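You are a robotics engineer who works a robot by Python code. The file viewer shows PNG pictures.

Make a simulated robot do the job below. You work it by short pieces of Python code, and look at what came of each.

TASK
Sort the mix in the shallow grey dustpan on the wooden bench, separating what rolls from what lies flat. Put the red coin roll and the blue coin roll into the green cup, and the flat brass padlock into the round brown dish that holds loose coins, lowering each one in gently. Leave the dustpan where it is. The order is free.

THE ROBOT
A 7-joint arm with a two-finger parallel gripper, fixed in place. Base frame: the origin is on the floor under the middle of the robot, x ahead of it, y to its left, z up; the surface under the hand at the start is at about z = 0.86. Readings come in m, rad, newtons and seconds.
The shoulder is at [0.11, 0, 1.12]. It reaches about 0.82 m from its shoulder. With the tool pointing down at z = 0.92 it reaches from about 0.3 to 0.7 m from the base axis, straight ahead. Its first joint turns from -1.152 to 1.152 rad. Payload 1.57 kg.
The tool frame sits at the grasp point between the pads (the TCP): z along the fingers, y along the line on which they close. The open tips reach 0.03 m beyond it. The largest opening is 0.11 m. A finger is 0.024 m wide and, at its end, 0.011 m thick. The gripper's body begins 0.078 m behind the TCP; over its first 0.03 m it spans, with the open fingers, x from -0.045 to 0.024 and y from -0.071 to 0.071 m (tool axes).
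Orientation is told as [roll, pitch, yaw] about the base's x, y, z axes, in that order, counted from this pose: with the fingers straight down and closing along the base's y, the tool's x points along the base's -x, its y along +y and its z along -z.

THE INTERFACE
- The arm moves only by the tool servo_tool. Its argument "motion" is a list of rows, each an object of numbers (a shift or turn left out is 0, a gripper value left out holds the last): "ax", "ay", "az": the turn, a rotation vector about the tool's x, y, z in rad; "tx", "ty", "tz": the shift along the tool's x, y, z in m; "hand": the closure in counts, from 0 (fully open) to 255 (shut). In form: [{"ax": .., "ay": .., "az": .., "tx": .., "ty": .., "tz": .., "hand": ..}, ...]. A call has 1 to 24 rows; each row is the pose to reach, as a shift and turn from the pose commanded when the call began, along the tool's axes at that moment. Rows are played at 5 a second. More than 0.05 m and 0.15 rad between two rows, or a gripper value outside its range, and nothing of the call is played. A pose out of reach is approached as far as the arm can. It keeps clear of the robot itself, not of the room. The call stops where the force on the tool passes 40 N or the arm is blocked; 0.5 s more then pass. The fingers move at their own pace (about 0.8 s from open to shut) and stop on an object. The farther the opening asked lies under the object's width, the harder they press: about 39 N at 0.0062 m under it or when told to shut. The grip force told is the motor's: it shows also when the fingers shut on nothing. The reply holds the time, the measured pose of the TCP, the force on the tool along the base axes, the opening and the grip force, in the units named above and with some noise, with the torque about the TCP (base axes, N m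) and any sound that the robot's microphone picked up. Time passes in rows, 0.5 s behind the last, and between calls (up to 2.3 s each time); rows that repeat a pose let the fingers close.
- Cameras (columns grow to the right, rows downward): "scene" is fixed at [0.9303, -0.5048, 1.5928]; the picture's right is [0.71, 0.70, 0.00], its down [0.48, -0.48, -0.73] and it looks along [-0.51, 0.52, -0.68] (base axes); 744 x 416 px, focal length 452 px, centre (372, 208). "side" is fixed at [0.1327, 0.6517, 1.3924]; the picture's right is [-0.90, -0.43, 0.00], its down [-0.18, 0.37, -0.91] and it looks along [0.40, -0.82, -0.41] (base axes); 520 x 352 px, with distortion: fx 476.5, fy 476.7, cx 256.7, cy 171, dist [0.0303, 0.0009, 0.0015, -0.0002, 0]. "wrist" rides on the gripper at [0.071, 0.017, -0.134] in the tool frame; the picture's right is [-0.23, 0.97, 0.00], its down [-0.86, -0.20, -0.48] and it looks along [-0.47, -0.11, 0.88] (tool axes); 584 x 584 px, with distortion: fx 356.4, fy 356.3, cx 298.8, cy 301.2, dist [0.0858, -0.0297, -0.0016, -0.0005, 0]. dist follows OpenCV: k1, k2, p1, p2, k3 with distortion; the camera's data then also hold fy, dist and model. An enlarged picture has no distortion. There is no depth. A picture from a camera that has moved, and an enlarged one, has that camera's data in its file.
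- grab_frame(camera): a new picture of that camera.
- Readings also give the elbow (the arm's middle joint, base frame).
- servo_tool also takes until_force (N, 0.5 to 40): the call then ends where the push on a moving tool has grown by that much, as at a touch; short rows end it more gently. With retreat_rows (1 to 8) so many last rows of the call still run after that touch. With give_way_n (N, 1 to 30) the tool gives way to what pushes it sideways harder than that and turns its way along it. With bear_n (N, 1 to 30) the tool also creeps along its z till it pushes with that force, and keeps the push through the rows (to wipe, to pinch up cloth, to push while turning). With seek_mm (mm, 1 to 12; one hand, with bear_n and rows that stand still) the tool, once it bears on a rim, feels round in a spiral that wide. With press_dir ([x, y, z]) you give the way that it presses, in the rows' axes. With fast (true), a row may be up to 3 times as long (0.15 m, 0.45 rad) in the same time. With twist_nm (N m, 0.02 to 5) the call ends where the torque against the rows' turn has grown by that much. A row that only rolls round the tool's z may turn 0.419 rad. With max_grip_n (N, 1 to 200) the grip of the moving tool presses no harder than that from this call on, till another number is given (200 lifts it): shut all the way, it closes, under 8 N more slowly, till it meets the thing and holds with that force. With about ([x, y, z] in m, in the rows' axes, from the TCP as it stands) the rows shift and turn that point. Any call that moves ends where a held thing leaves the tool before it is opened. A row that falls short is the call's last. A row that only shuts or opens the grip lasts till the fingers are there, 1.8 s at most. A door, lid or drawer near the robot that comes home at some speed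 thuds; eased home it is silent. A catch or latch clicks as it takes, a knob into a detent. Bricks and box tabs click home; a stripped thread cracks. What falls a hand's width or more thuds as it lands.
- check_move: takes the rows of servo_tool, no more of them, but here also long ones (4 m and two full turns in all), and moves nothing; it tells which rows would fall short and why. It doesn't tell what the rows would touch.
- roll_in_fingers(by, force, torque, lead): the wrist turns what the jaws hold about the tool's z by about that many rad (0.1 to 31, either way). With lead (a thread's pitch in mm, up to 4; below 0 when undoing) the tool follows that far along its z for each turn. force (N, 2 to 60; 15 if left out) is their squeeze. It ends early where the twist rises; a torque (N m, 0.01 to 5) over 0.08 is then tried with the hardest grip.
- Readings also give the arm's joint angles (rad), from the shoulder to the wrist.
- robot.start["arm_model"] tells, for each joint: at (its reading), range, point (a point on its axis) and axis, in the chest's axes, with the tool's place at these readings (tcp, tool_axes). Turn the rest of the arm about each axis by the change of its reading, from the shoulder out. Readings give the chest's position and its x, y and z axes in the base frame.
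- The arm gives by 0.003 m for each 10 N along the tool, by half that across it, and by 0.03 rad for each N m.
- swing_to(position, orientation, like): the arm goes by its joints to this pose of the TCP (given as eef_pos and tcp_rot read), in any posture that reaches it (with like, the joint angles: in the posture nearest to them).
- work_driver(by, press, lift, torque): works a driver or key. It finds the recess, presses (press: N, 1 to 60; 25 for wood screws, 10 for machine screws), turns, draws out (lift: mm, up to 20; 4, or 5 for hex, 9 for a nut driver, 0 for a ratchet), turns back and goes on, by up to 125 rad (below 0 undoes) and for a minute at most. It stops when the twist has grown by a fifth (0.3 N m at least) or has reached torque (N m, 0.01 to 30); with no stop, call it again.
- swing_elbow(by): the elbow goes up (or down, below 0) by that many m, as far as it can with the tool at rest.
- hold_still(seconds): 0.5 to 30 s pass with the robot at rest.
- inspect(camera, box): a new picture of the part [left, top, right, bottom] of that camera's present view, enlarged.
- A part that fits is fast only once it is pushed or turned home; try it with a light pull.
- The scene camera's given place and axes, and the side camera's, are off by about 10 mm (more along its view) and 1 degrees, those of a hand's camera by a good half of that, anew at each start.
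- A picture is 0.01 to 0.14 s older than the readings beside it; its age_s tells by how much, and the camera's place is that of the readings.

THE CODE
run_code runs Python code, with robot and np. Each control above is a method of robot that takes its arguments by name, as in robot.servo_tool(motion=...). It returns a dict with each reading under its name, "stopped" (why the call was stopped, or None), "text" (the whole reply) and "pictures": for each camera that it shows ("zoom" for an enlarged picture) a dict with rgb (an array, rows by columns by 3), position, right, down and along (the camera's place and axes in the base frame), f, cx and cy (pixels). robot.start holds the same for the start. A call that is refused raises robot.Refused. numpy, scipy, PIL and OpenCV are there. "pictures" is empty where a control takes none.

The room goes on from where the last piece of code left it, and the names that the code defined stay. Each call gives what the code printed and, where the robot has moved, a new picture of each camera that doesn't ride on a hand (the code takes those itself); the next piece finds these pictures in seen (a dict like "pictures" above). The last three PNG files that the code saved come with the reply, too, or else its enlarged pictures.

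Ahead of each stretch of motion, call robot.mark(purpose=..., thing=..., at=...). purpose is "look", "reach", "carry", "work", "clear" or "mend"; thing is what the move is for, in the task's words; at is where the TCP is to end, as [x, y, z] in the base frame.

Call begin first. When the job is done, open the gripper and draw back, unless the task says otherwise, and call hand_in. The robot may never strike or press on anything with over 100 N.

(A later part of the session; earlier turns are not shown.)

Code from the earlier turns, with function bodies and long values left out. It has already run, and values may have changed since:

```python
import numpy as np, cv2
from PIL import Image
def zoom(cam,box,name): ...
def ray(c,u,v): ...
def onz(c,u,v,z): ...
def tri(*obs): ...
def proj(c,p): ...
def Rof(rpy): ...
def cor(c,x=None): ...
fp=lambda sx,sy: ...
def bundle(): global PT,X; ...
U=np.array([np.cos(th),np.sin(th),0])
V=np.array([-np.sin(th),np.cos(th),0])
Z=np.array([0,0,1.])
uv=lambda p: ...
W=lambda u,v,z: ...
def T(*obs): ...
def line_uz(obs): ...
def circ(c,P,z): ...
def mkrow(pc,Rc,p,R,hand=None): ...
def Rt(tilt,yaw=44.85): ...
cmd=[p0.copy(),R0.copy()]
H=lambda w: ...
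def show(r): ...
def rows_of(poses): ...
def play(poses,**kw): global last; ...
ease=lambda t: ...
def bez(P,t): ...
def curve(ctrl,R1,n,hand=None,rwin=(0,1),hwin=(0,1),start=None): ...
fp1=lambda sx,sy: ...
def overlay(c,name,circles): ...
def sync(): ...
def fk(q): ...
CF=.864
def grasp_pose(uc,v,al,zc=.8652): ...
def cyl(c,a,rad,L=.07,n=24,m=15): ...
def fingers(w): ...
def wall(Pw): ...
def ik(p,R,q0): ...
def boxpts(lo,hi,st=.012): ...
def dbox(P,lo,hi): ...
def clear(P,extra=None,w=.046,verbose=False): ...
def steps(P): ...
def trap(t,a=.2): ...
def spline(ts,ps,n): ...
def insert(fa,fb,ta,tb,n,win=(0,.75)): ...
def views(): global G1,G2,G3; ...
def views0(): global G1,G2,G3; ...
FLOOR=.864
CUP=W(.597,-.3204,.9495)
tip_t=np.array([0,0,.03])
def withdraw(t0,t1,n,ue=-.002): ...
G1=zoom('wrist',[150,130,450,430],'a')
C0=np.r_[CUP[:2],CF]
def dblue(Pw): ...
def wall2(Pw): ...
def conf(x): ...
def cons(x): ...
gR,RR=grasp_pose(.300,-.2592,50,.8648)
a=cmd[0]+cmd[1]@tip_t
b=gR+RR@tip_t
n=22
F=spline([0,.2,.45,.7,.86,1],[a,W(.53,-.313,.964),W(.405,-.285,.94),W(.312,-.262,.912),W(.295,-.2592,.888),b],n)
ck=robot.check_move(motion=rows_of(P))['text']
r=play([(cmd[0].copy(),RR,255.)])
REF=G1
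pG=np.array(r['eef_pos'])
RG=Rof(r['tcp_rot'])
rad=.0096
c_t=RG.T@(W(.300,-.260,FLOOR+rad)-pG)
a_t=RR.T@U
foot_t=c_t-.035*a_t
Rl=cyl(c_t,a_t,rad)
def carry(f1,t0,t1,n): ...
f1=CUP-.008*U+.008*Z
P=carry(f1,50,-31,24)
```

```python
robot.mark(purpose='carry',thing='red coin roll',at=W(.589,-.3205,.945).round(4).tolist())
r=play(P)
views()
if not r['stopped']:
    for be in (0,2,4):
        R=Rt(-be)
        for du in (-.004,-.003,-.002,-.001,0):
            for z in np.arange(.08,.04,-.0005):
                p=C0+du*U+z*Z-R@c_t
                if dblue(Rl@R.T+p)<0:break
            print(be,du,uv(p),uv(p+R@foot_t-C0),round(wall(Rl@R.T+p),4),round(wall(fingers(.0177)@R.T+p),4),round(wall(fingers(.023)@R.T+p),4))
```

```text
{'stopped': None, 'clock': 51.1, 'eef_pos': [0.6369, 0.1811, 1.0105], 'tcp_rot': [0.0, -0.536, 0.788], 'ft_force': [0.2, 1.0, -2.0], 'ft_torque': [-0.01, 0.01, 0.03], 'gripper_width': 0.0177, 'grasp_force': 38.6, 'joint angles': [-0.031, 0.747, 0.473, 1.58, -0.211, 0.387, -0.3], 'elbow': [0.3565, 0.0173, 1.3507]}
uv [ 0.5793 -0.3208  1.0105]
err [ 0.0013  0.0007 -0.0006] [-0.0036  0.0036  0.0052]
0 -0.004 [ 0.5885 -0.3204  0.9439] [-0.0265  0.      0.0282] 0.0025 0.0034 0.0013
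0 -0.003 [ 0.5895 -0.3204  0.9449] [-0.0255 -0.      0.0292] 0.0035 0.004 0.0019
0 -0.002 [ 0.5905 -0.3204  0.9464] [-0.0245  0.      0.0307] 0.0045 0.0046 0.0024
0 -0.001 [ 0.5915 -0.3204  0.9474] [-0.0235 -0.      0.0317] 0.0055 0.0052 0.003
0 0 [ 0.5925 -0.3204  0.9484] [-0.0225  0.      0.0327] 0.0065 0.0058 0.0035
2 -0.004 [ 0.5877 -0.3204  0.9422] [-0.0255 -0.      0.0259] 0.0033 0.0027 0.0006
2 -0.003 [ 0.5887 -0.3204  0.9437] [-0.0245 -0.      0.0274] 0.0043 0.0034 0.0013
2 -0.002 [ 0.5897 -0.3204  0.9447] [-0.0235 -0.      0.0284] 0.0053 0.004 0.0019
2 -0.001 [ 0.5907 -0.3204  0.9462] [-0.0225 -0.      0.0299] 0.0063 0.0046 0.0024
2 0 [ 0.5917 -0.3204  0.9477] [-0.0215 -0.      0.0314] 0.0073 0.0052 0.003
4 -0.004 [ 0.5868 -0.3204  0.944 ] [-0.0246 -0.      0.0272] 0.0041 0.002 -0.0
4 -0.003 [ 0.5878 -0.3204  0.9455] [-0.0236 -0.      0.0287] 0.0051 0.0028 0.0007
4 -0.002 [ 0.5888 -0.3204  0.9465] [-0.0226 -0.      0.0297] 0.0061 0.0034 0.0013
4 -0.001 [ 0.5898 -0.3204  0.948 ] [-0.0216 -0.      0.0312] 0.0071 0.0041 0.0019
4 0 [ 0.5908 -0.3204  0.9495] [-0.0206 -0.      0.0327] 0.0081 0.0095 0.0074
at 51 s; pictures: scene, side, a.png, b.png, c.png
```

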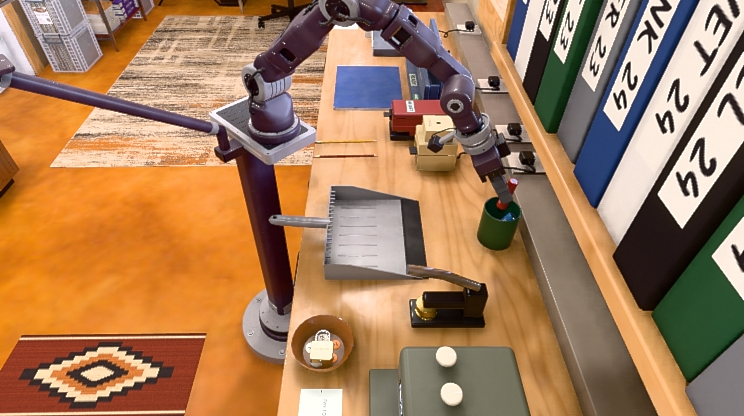

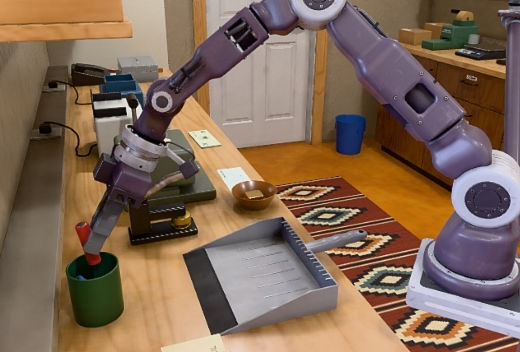

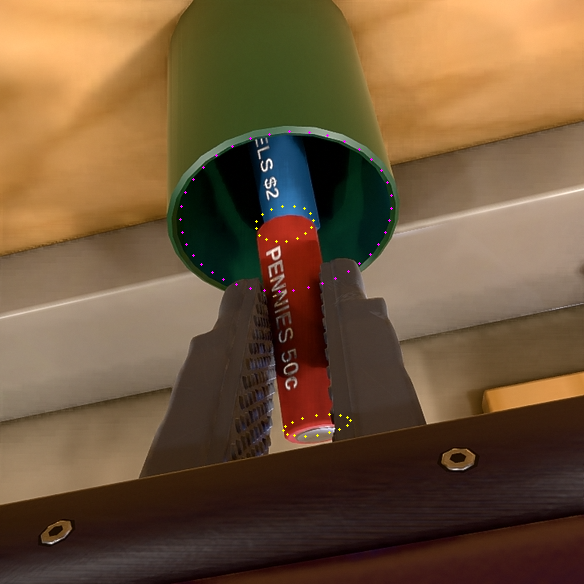

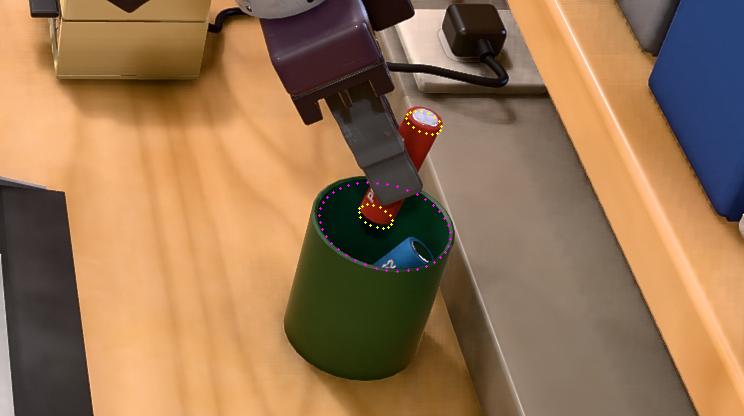

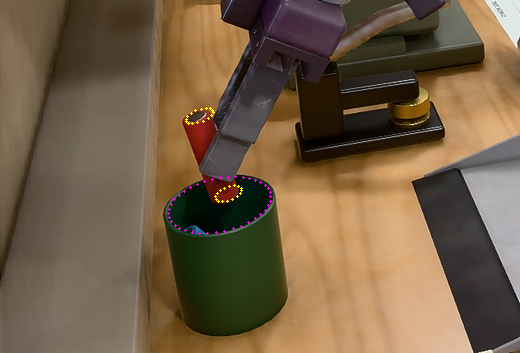

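```python
f2=CUP-.0252*U+.0004*V;f2[2]=CF+.030
Q=insert(f1,f2,-31,-1.5,14,(0.0,.95))[:-1]
Q+=[(Q[-1][0]-h*Z,Q[-1][1],None) for h in np.arange(.002,.0145,.0015)]
steps(Q);clear(Q,w=.02)
for q in Q:print(uv(q[0]),np.round([wall(Rl@q[1].T+q[0]),wall(fingers(.0177)@q[1].T+q[0]),dblue(Rl@q[1].T+q[0])],4))
print(robot.check_move(motion=rows_of(Q))['text'])
```

```text
max step 0.0069 0.0769894383339201
{'shelf': (0.019, 7), 'emb': (0.132, 21), 'mach': (0.239, 21), 'cream': (0.171, 21), 'cup': (0.0, 6), 'back': (0.245, 1), 'side': (0.213, 2), 'side2': (0.2, 2), 'bench': (0.04, 21)}
[ 0.5778 -0.3204  1.0103] [0.05  0.05  0.029]
[ 0.5779 -0.3204  1.0077] [0.05   0.05   0.0271]
[ 0.5783 -0.3204  1.0036] [0.0218 0.05   0.0245]
[ 0.5792 -0.3203  0.9981] [0.0168 0.05   0.0218]
[ 0.5805 -0.3203  0.9925] [0.0149 0.05   0.0195]
[ 0.582  -0.3202  0.9866] [0.0127 0.05   0.0174]
[ 0.5837 -0.3202  0.9804] [0.0104 0.0097 0.0155]
[ 0.5853 -0.3201  0.9739] [0.0082 0.0084 0.0137]
[ 0.5866 -0.3201  0.9672] [0.0063 0.0077 0.0116]
[ 0.5877 -0.32    0.9604] [0.0048 0.0075 0.0093]
[ 0.5883 -0.32    0.9541] [0.0039 0.0076 0.0065]
[ 0.5885 -0.32    0.9496] [0.0037 0.0076 0.0036]
[ 0.5885 -0.32    0.947 ] [0.0037 0.003  0.002 ]
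[ 0.5885 -0.32    0.945 ] [0.0037 0.003  0.0008]
[ 0.5885 -0.32    0.9435] [ 0.0037  0.003  -0.0001]
[ 0.5885 -0.32    0.942 ] [ 0.0037  0.003  -0.0011]
[ 0.5885 -0.32    0.9405] [ 0.0037  0.0029 -0.002 ]
[ 0.5885 -0.32    0.939 ] [ 0.0037  0.0029 -0.0029]
[ 0.5885 -0.32    0.9375] [ 0.0037  0.0029 -0.0038]
[ 0.5885 -0.32    0.936 ] [ 0.0037  0.0029 -0.0048]
[ 0.5885 -0.32    0.9345] [ 0.0037  0.0028 -0.0057]
[ 0.5885 -0.32    0.933 ] [ 0.0037  0.0028 -0.0066]
every row is in reach
at 51 s; pictures: scene, side
```

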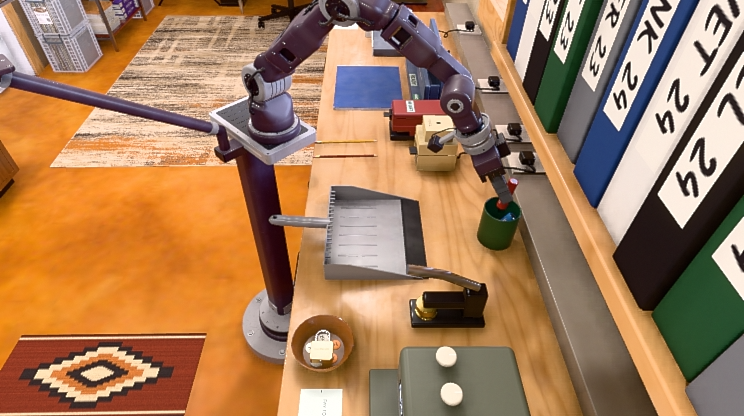

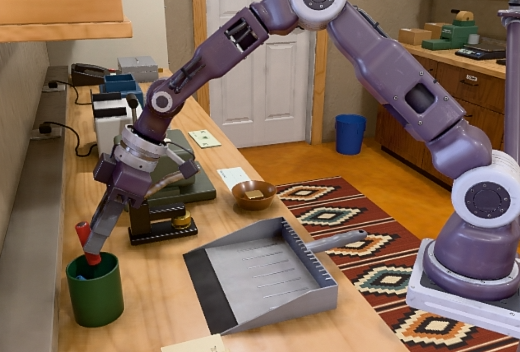

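```python
f2=CUP-.0252*U+.0004*V;f2[2]=CF+.030
Q=insert(f1,f2,-31,-2,14,(0.14,1.0))[:-1]
Q+=[(Q[-1][0]-h*Z,Q[-1][1],None) for h in np.arange(.002,.016,.0015)]
steps(Q);clear(Q,w=.02)
print(np.round([[wall(Rl@q[1].T+q[0]),wall(fingers(.0177)@q[1].T+q[0]),dblue(Rl@q[1].T+q[0])] for q in Q[:13]],4).min(0))
r=play(Q,until_force=2.0)
views()
```

```text
max step 0.0069 0.08350584937668681
{'shelf': (0.023, 8), 'emb': (0.131, 6), 'mach': (0.239, 22), 'cream': (0.17, 22), 'cup': (0.0, 6), 'back': (0.24, 3), 'side': (0.207, 3), 'side2': (0.193, 3), 'bench': (0.038, 22)}
[0.0036 0.0027 0.0025]
{'stopped': "stopped in row 16: the force on the tool changed by as much as was asked; the commanded pose now lies on the row's line, as far along as the tool got", 'clock': 55.2, 'eef_pos': [0.6424, 0.1879, 0.9445], 'tcp_rot': [0.0, -0.038, 0.78], 'ft_force': [-0.5, 0.8, -1.0], 'ft_torque': [-0.04, 0.03, 0.01], 'gripper_width': 0.0177, 'grasp_force': 39.1, 'joint angles': [-0.272, 1.119, 0.403, 0.874, -0.38, 1.171, -0.182], 'elbow': [0.4076, 0.095, 1.2449]}
uv [ 0.588  -0.3198  0.9445]
  > stopped in row 16: the force on the tool changed by as much as was asked; the commanded pose now lies on the row's line, as far along as the tool got
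err [-0.0002  0.0001  0.0128] [ 0.0019 -0.0019 -0.0028]
at 55 s; pictures: scene, side, a.png, b.png, c.png
```

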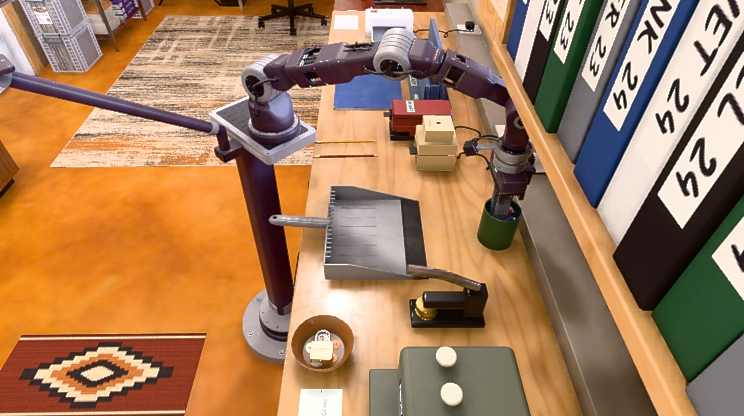

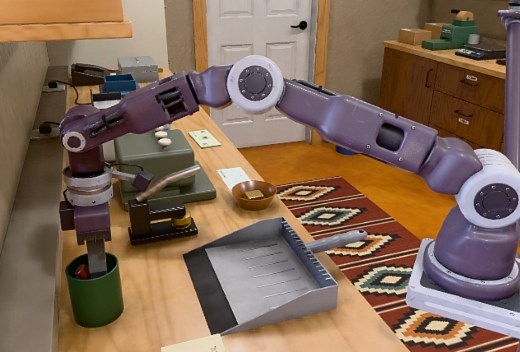

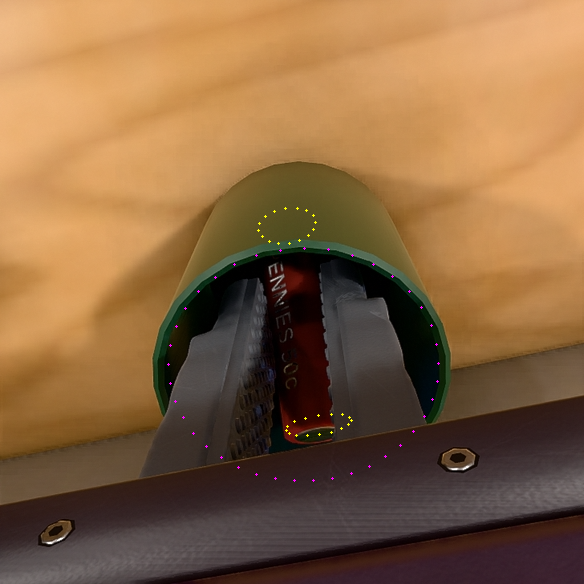

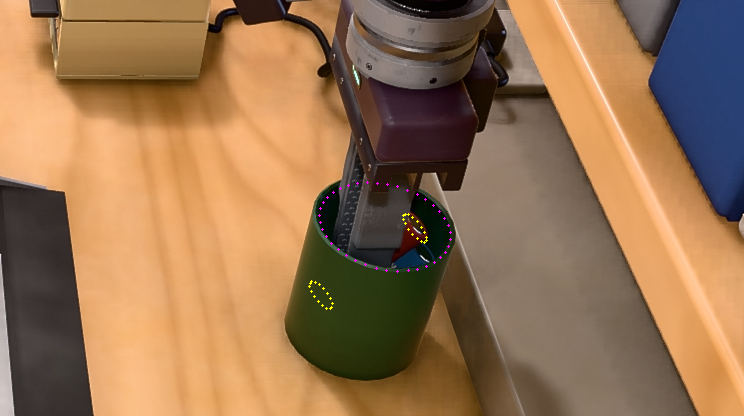

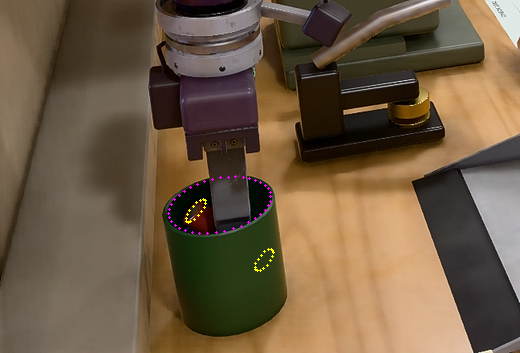

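```python
cmd[0]=np.r_[Q[-1][0][:2],cmd[0][2]];cmd[1]=Q[-1][1].copy()
a=cmd[0]+cmd[1]@tip_t;b=CUP-.006*U+.014*Z;Wd=[];n=8
for i in range(1,n+1):
    s=trap(i/n,.3);g=ease(np.clip((s-.08)/.92,0,1));R=Rt(-2-22*g)
    f=a+(b-a)*g;f[2]=a[2]+(b[2]-a[2])*s;Wd.append((f-R@tip_t,R,None))
steps(Wd);clear(Wd,w=.023);print([round(float(wall(fingers(.023)@q[1].T+q[0])),4) for q in Wd])
robot.mark(purpose='clear',thing='red coin roll',at=Wd[-1][0].round(4).tolist())
r=play([(cmd[0].copy(),cmd[1].copy(),H(.0228))]*2)
if r['gripper_width']>.021 and np.linalg.norm(r['ft_force'])<4:
    r=play(Wd)
G1=zoom('wrist',[150,130,450,430],'a');G1['cam']='wrist'
Image.fromarray((255*(G1['rgb']/255.)**.55).astype(np.uint8)).save('a.png')
G2=zoom('scene',[440,180,564,260],'b');G2['cam']='scene'
G3=zoom('side',[40,235,160,335],'c');G3['cam']='side'
```

```text
max step 0.0087 0.10910595592412722
{'shelf': (0.024, 3), 'emb': (0.131, 4), 'mach': (0.24, 0), 'cream': (0.174, 0), 'cup': (0.0, 0), 'back': (0.25, 6), 'side': (0.216, 5), 'side2': (0.203, 6), 'bench': (0.053, 0)}
[0.0006, 0.0053, 0.0049, 0.005, 0.0063, 0.05, 0.05, 0.05]
{'stopped': None, 'clock': 55.9, 'eef_pos': [0.6425, 0.1891, 0.945], 'tcp_rot': [0.0, -0.038, 0.78], 'ft_force': [0.6, -0.2, -0.5], 'ft_torque': [0.03, 0.0, 0.0], 'gripper_width': 0.0226, 'grasp_force': 0.0, 'joint angles': [-0.276, 1.121, 0.405, 0.869, -0.38, 1.175, -0.182], 'elbow': [0.4093, 0.096, 1.2455]}
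uv [ 0.5889 -0.3191  0.945 ]
  > mean force: [-0.1, -0.08, -0.51]
err [-0.0001  0.0013  0.0005] [ 0.0019 -0.0019 -0.0028]
{'stopped': None, 'clock': 57.8, 'eef_pos': [0.6366, 0.1817, 0.9903], 'tcp_rot': [-0.001, -0.422, 0.78], 'ft_force': [0.1, -1.0, 0.2], 'ft_torque': [0.01, -0.03, -0.03], 'gripper_width': 0.0226, 'grasp_force': 0.1, 'joint angles': [-0.105, 0.801, 0.41, 1.485, -0.241, 0.518, -0.251], 'elbow': [0.3669, 0.0388, 1.3375]}
uv [ 0.5795 -0.3201  0.9903]
err [ 0.0003  0.0007 -0.0006] [ 0.0015 -0.0029 -0.0032]
at 58 s; pictures: scene, side, a.png, b.png, c.png
```

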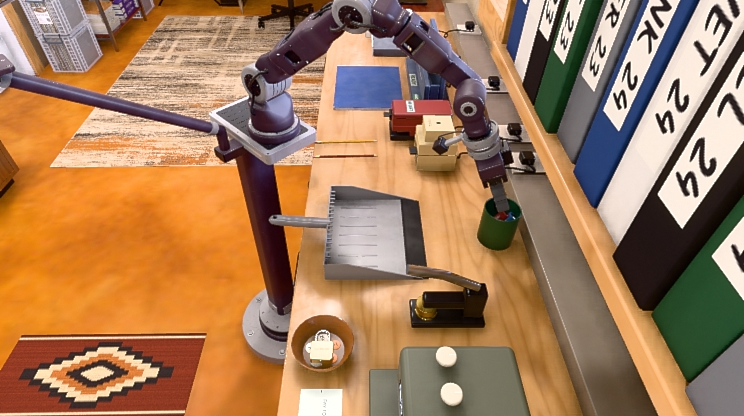

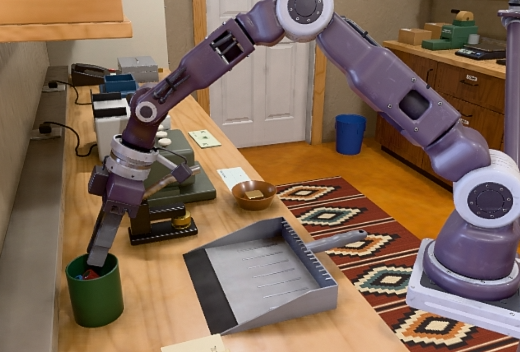

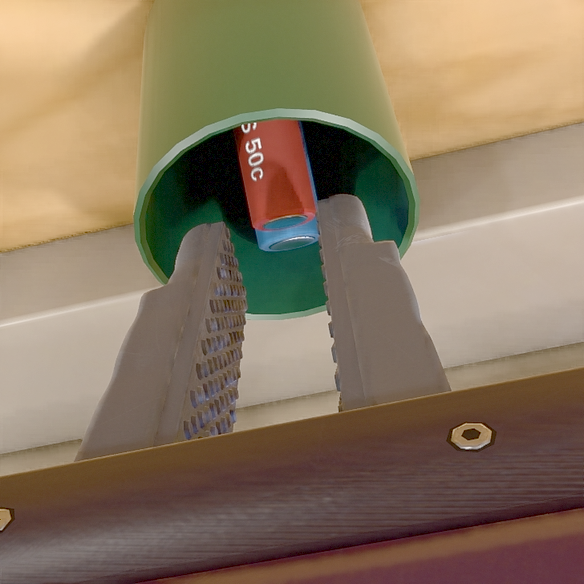

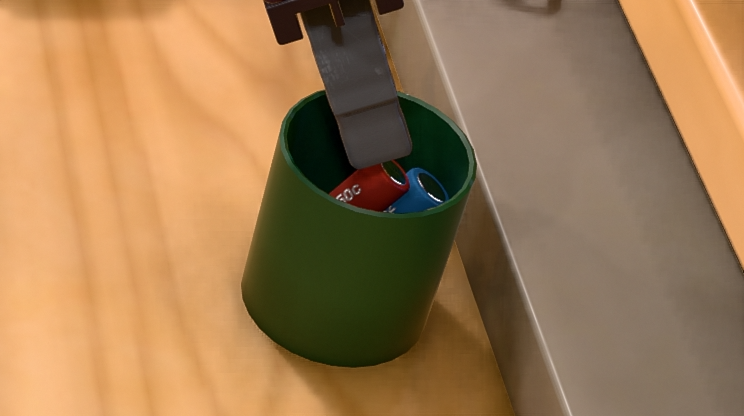

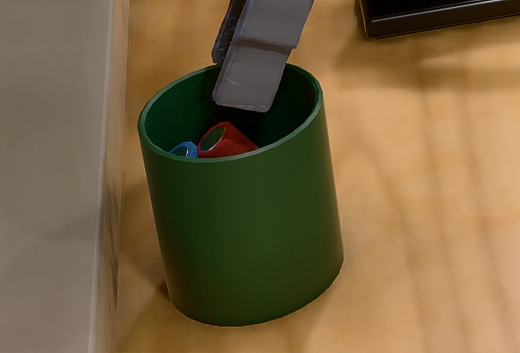

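```python
e=W(.36,-.32,1.08)
robot.mark(purpose='clear',thing='green cup',at=e.round(4).tolist())
P=curve([W(.46,-.32,1.02),e],Rt(-5),13,hand=0,rwin=(.3,1),hwin=(.25,.85))
steps(P);clear(P,w=.11)
ck=robot.check_move(motion=rows_of(P))['text'];print(ck)
r=play(P)
G2=zoom('scene',[440,180,564,260],'a');G2['cam']='scene'
G3=zoom('side',[40,235,160,335],'b');G3['cam']='side'
G4=zoom('scene',[262,305,386,380],'c')
print(T((G2,394,174),(G3,212,138)))
```

```text
max step 0.0272 0.05443478240221919
{'shelf': (0.038, 0), 'emb': (0.118, 4), 'mach': (0.228, 2), 'cream': (0.159, 1), 'cup': (0.027, 0), 'back': (0.172, 12), 'side': (0.145, 8), 'side2': (0.147, 9), 'bench': (0.097, 0)}
every row is in reach
{'stopped': None, 'clock': 60.8, 'eef_pos': [0.4811, 0.0286, 1.0804], 'tcp_rot': [-0.001, -0.089, 0.787], 'ft_force': [0.2, -0.5, -0.2], 'ft_torque': [0.01, -0.03, -0.01], 'gripper_width': 0.1095, 'grasp_force': 0.1, 'joint angles': [0.204, 0.34, 0.485, 1.855, -0.143, 0.908, -0.452], 'elbow': [0.2459, -0.0186, 1.4263]}
uv [ 0.3612 -0.319   1.0804]
err [0.0002 0.0016 0.0004] [ 0.0005 -0.0019  0.0041]
(array([ 0.6073, -0.3183,  0.9361]), [0.0003, 0.0003])
at 61 s; pictures: scene, side, a.png, b.png, c.png
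```

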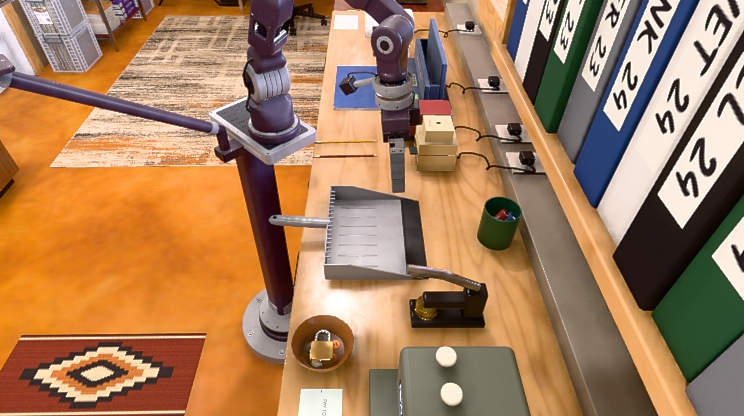

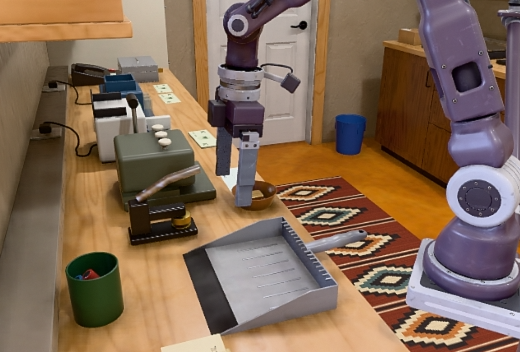

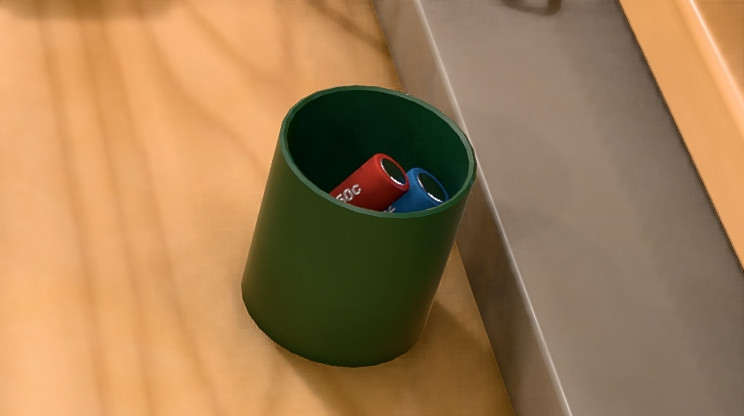

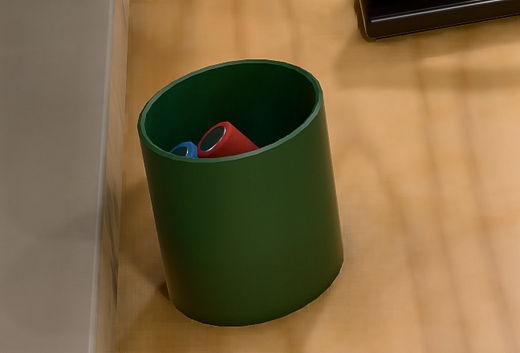

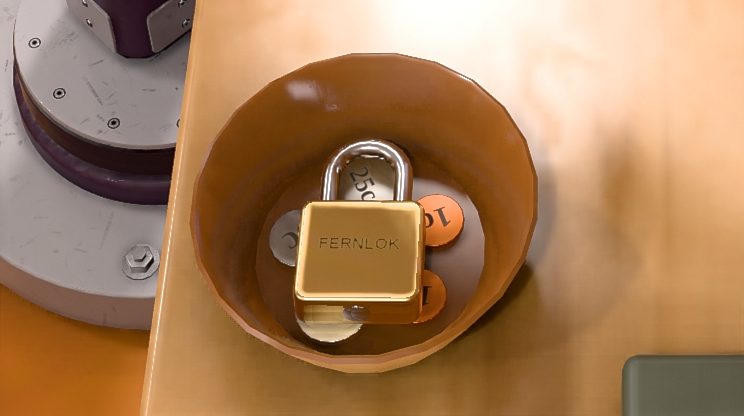

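Request:
hand_in()

```text
Handed in.
```

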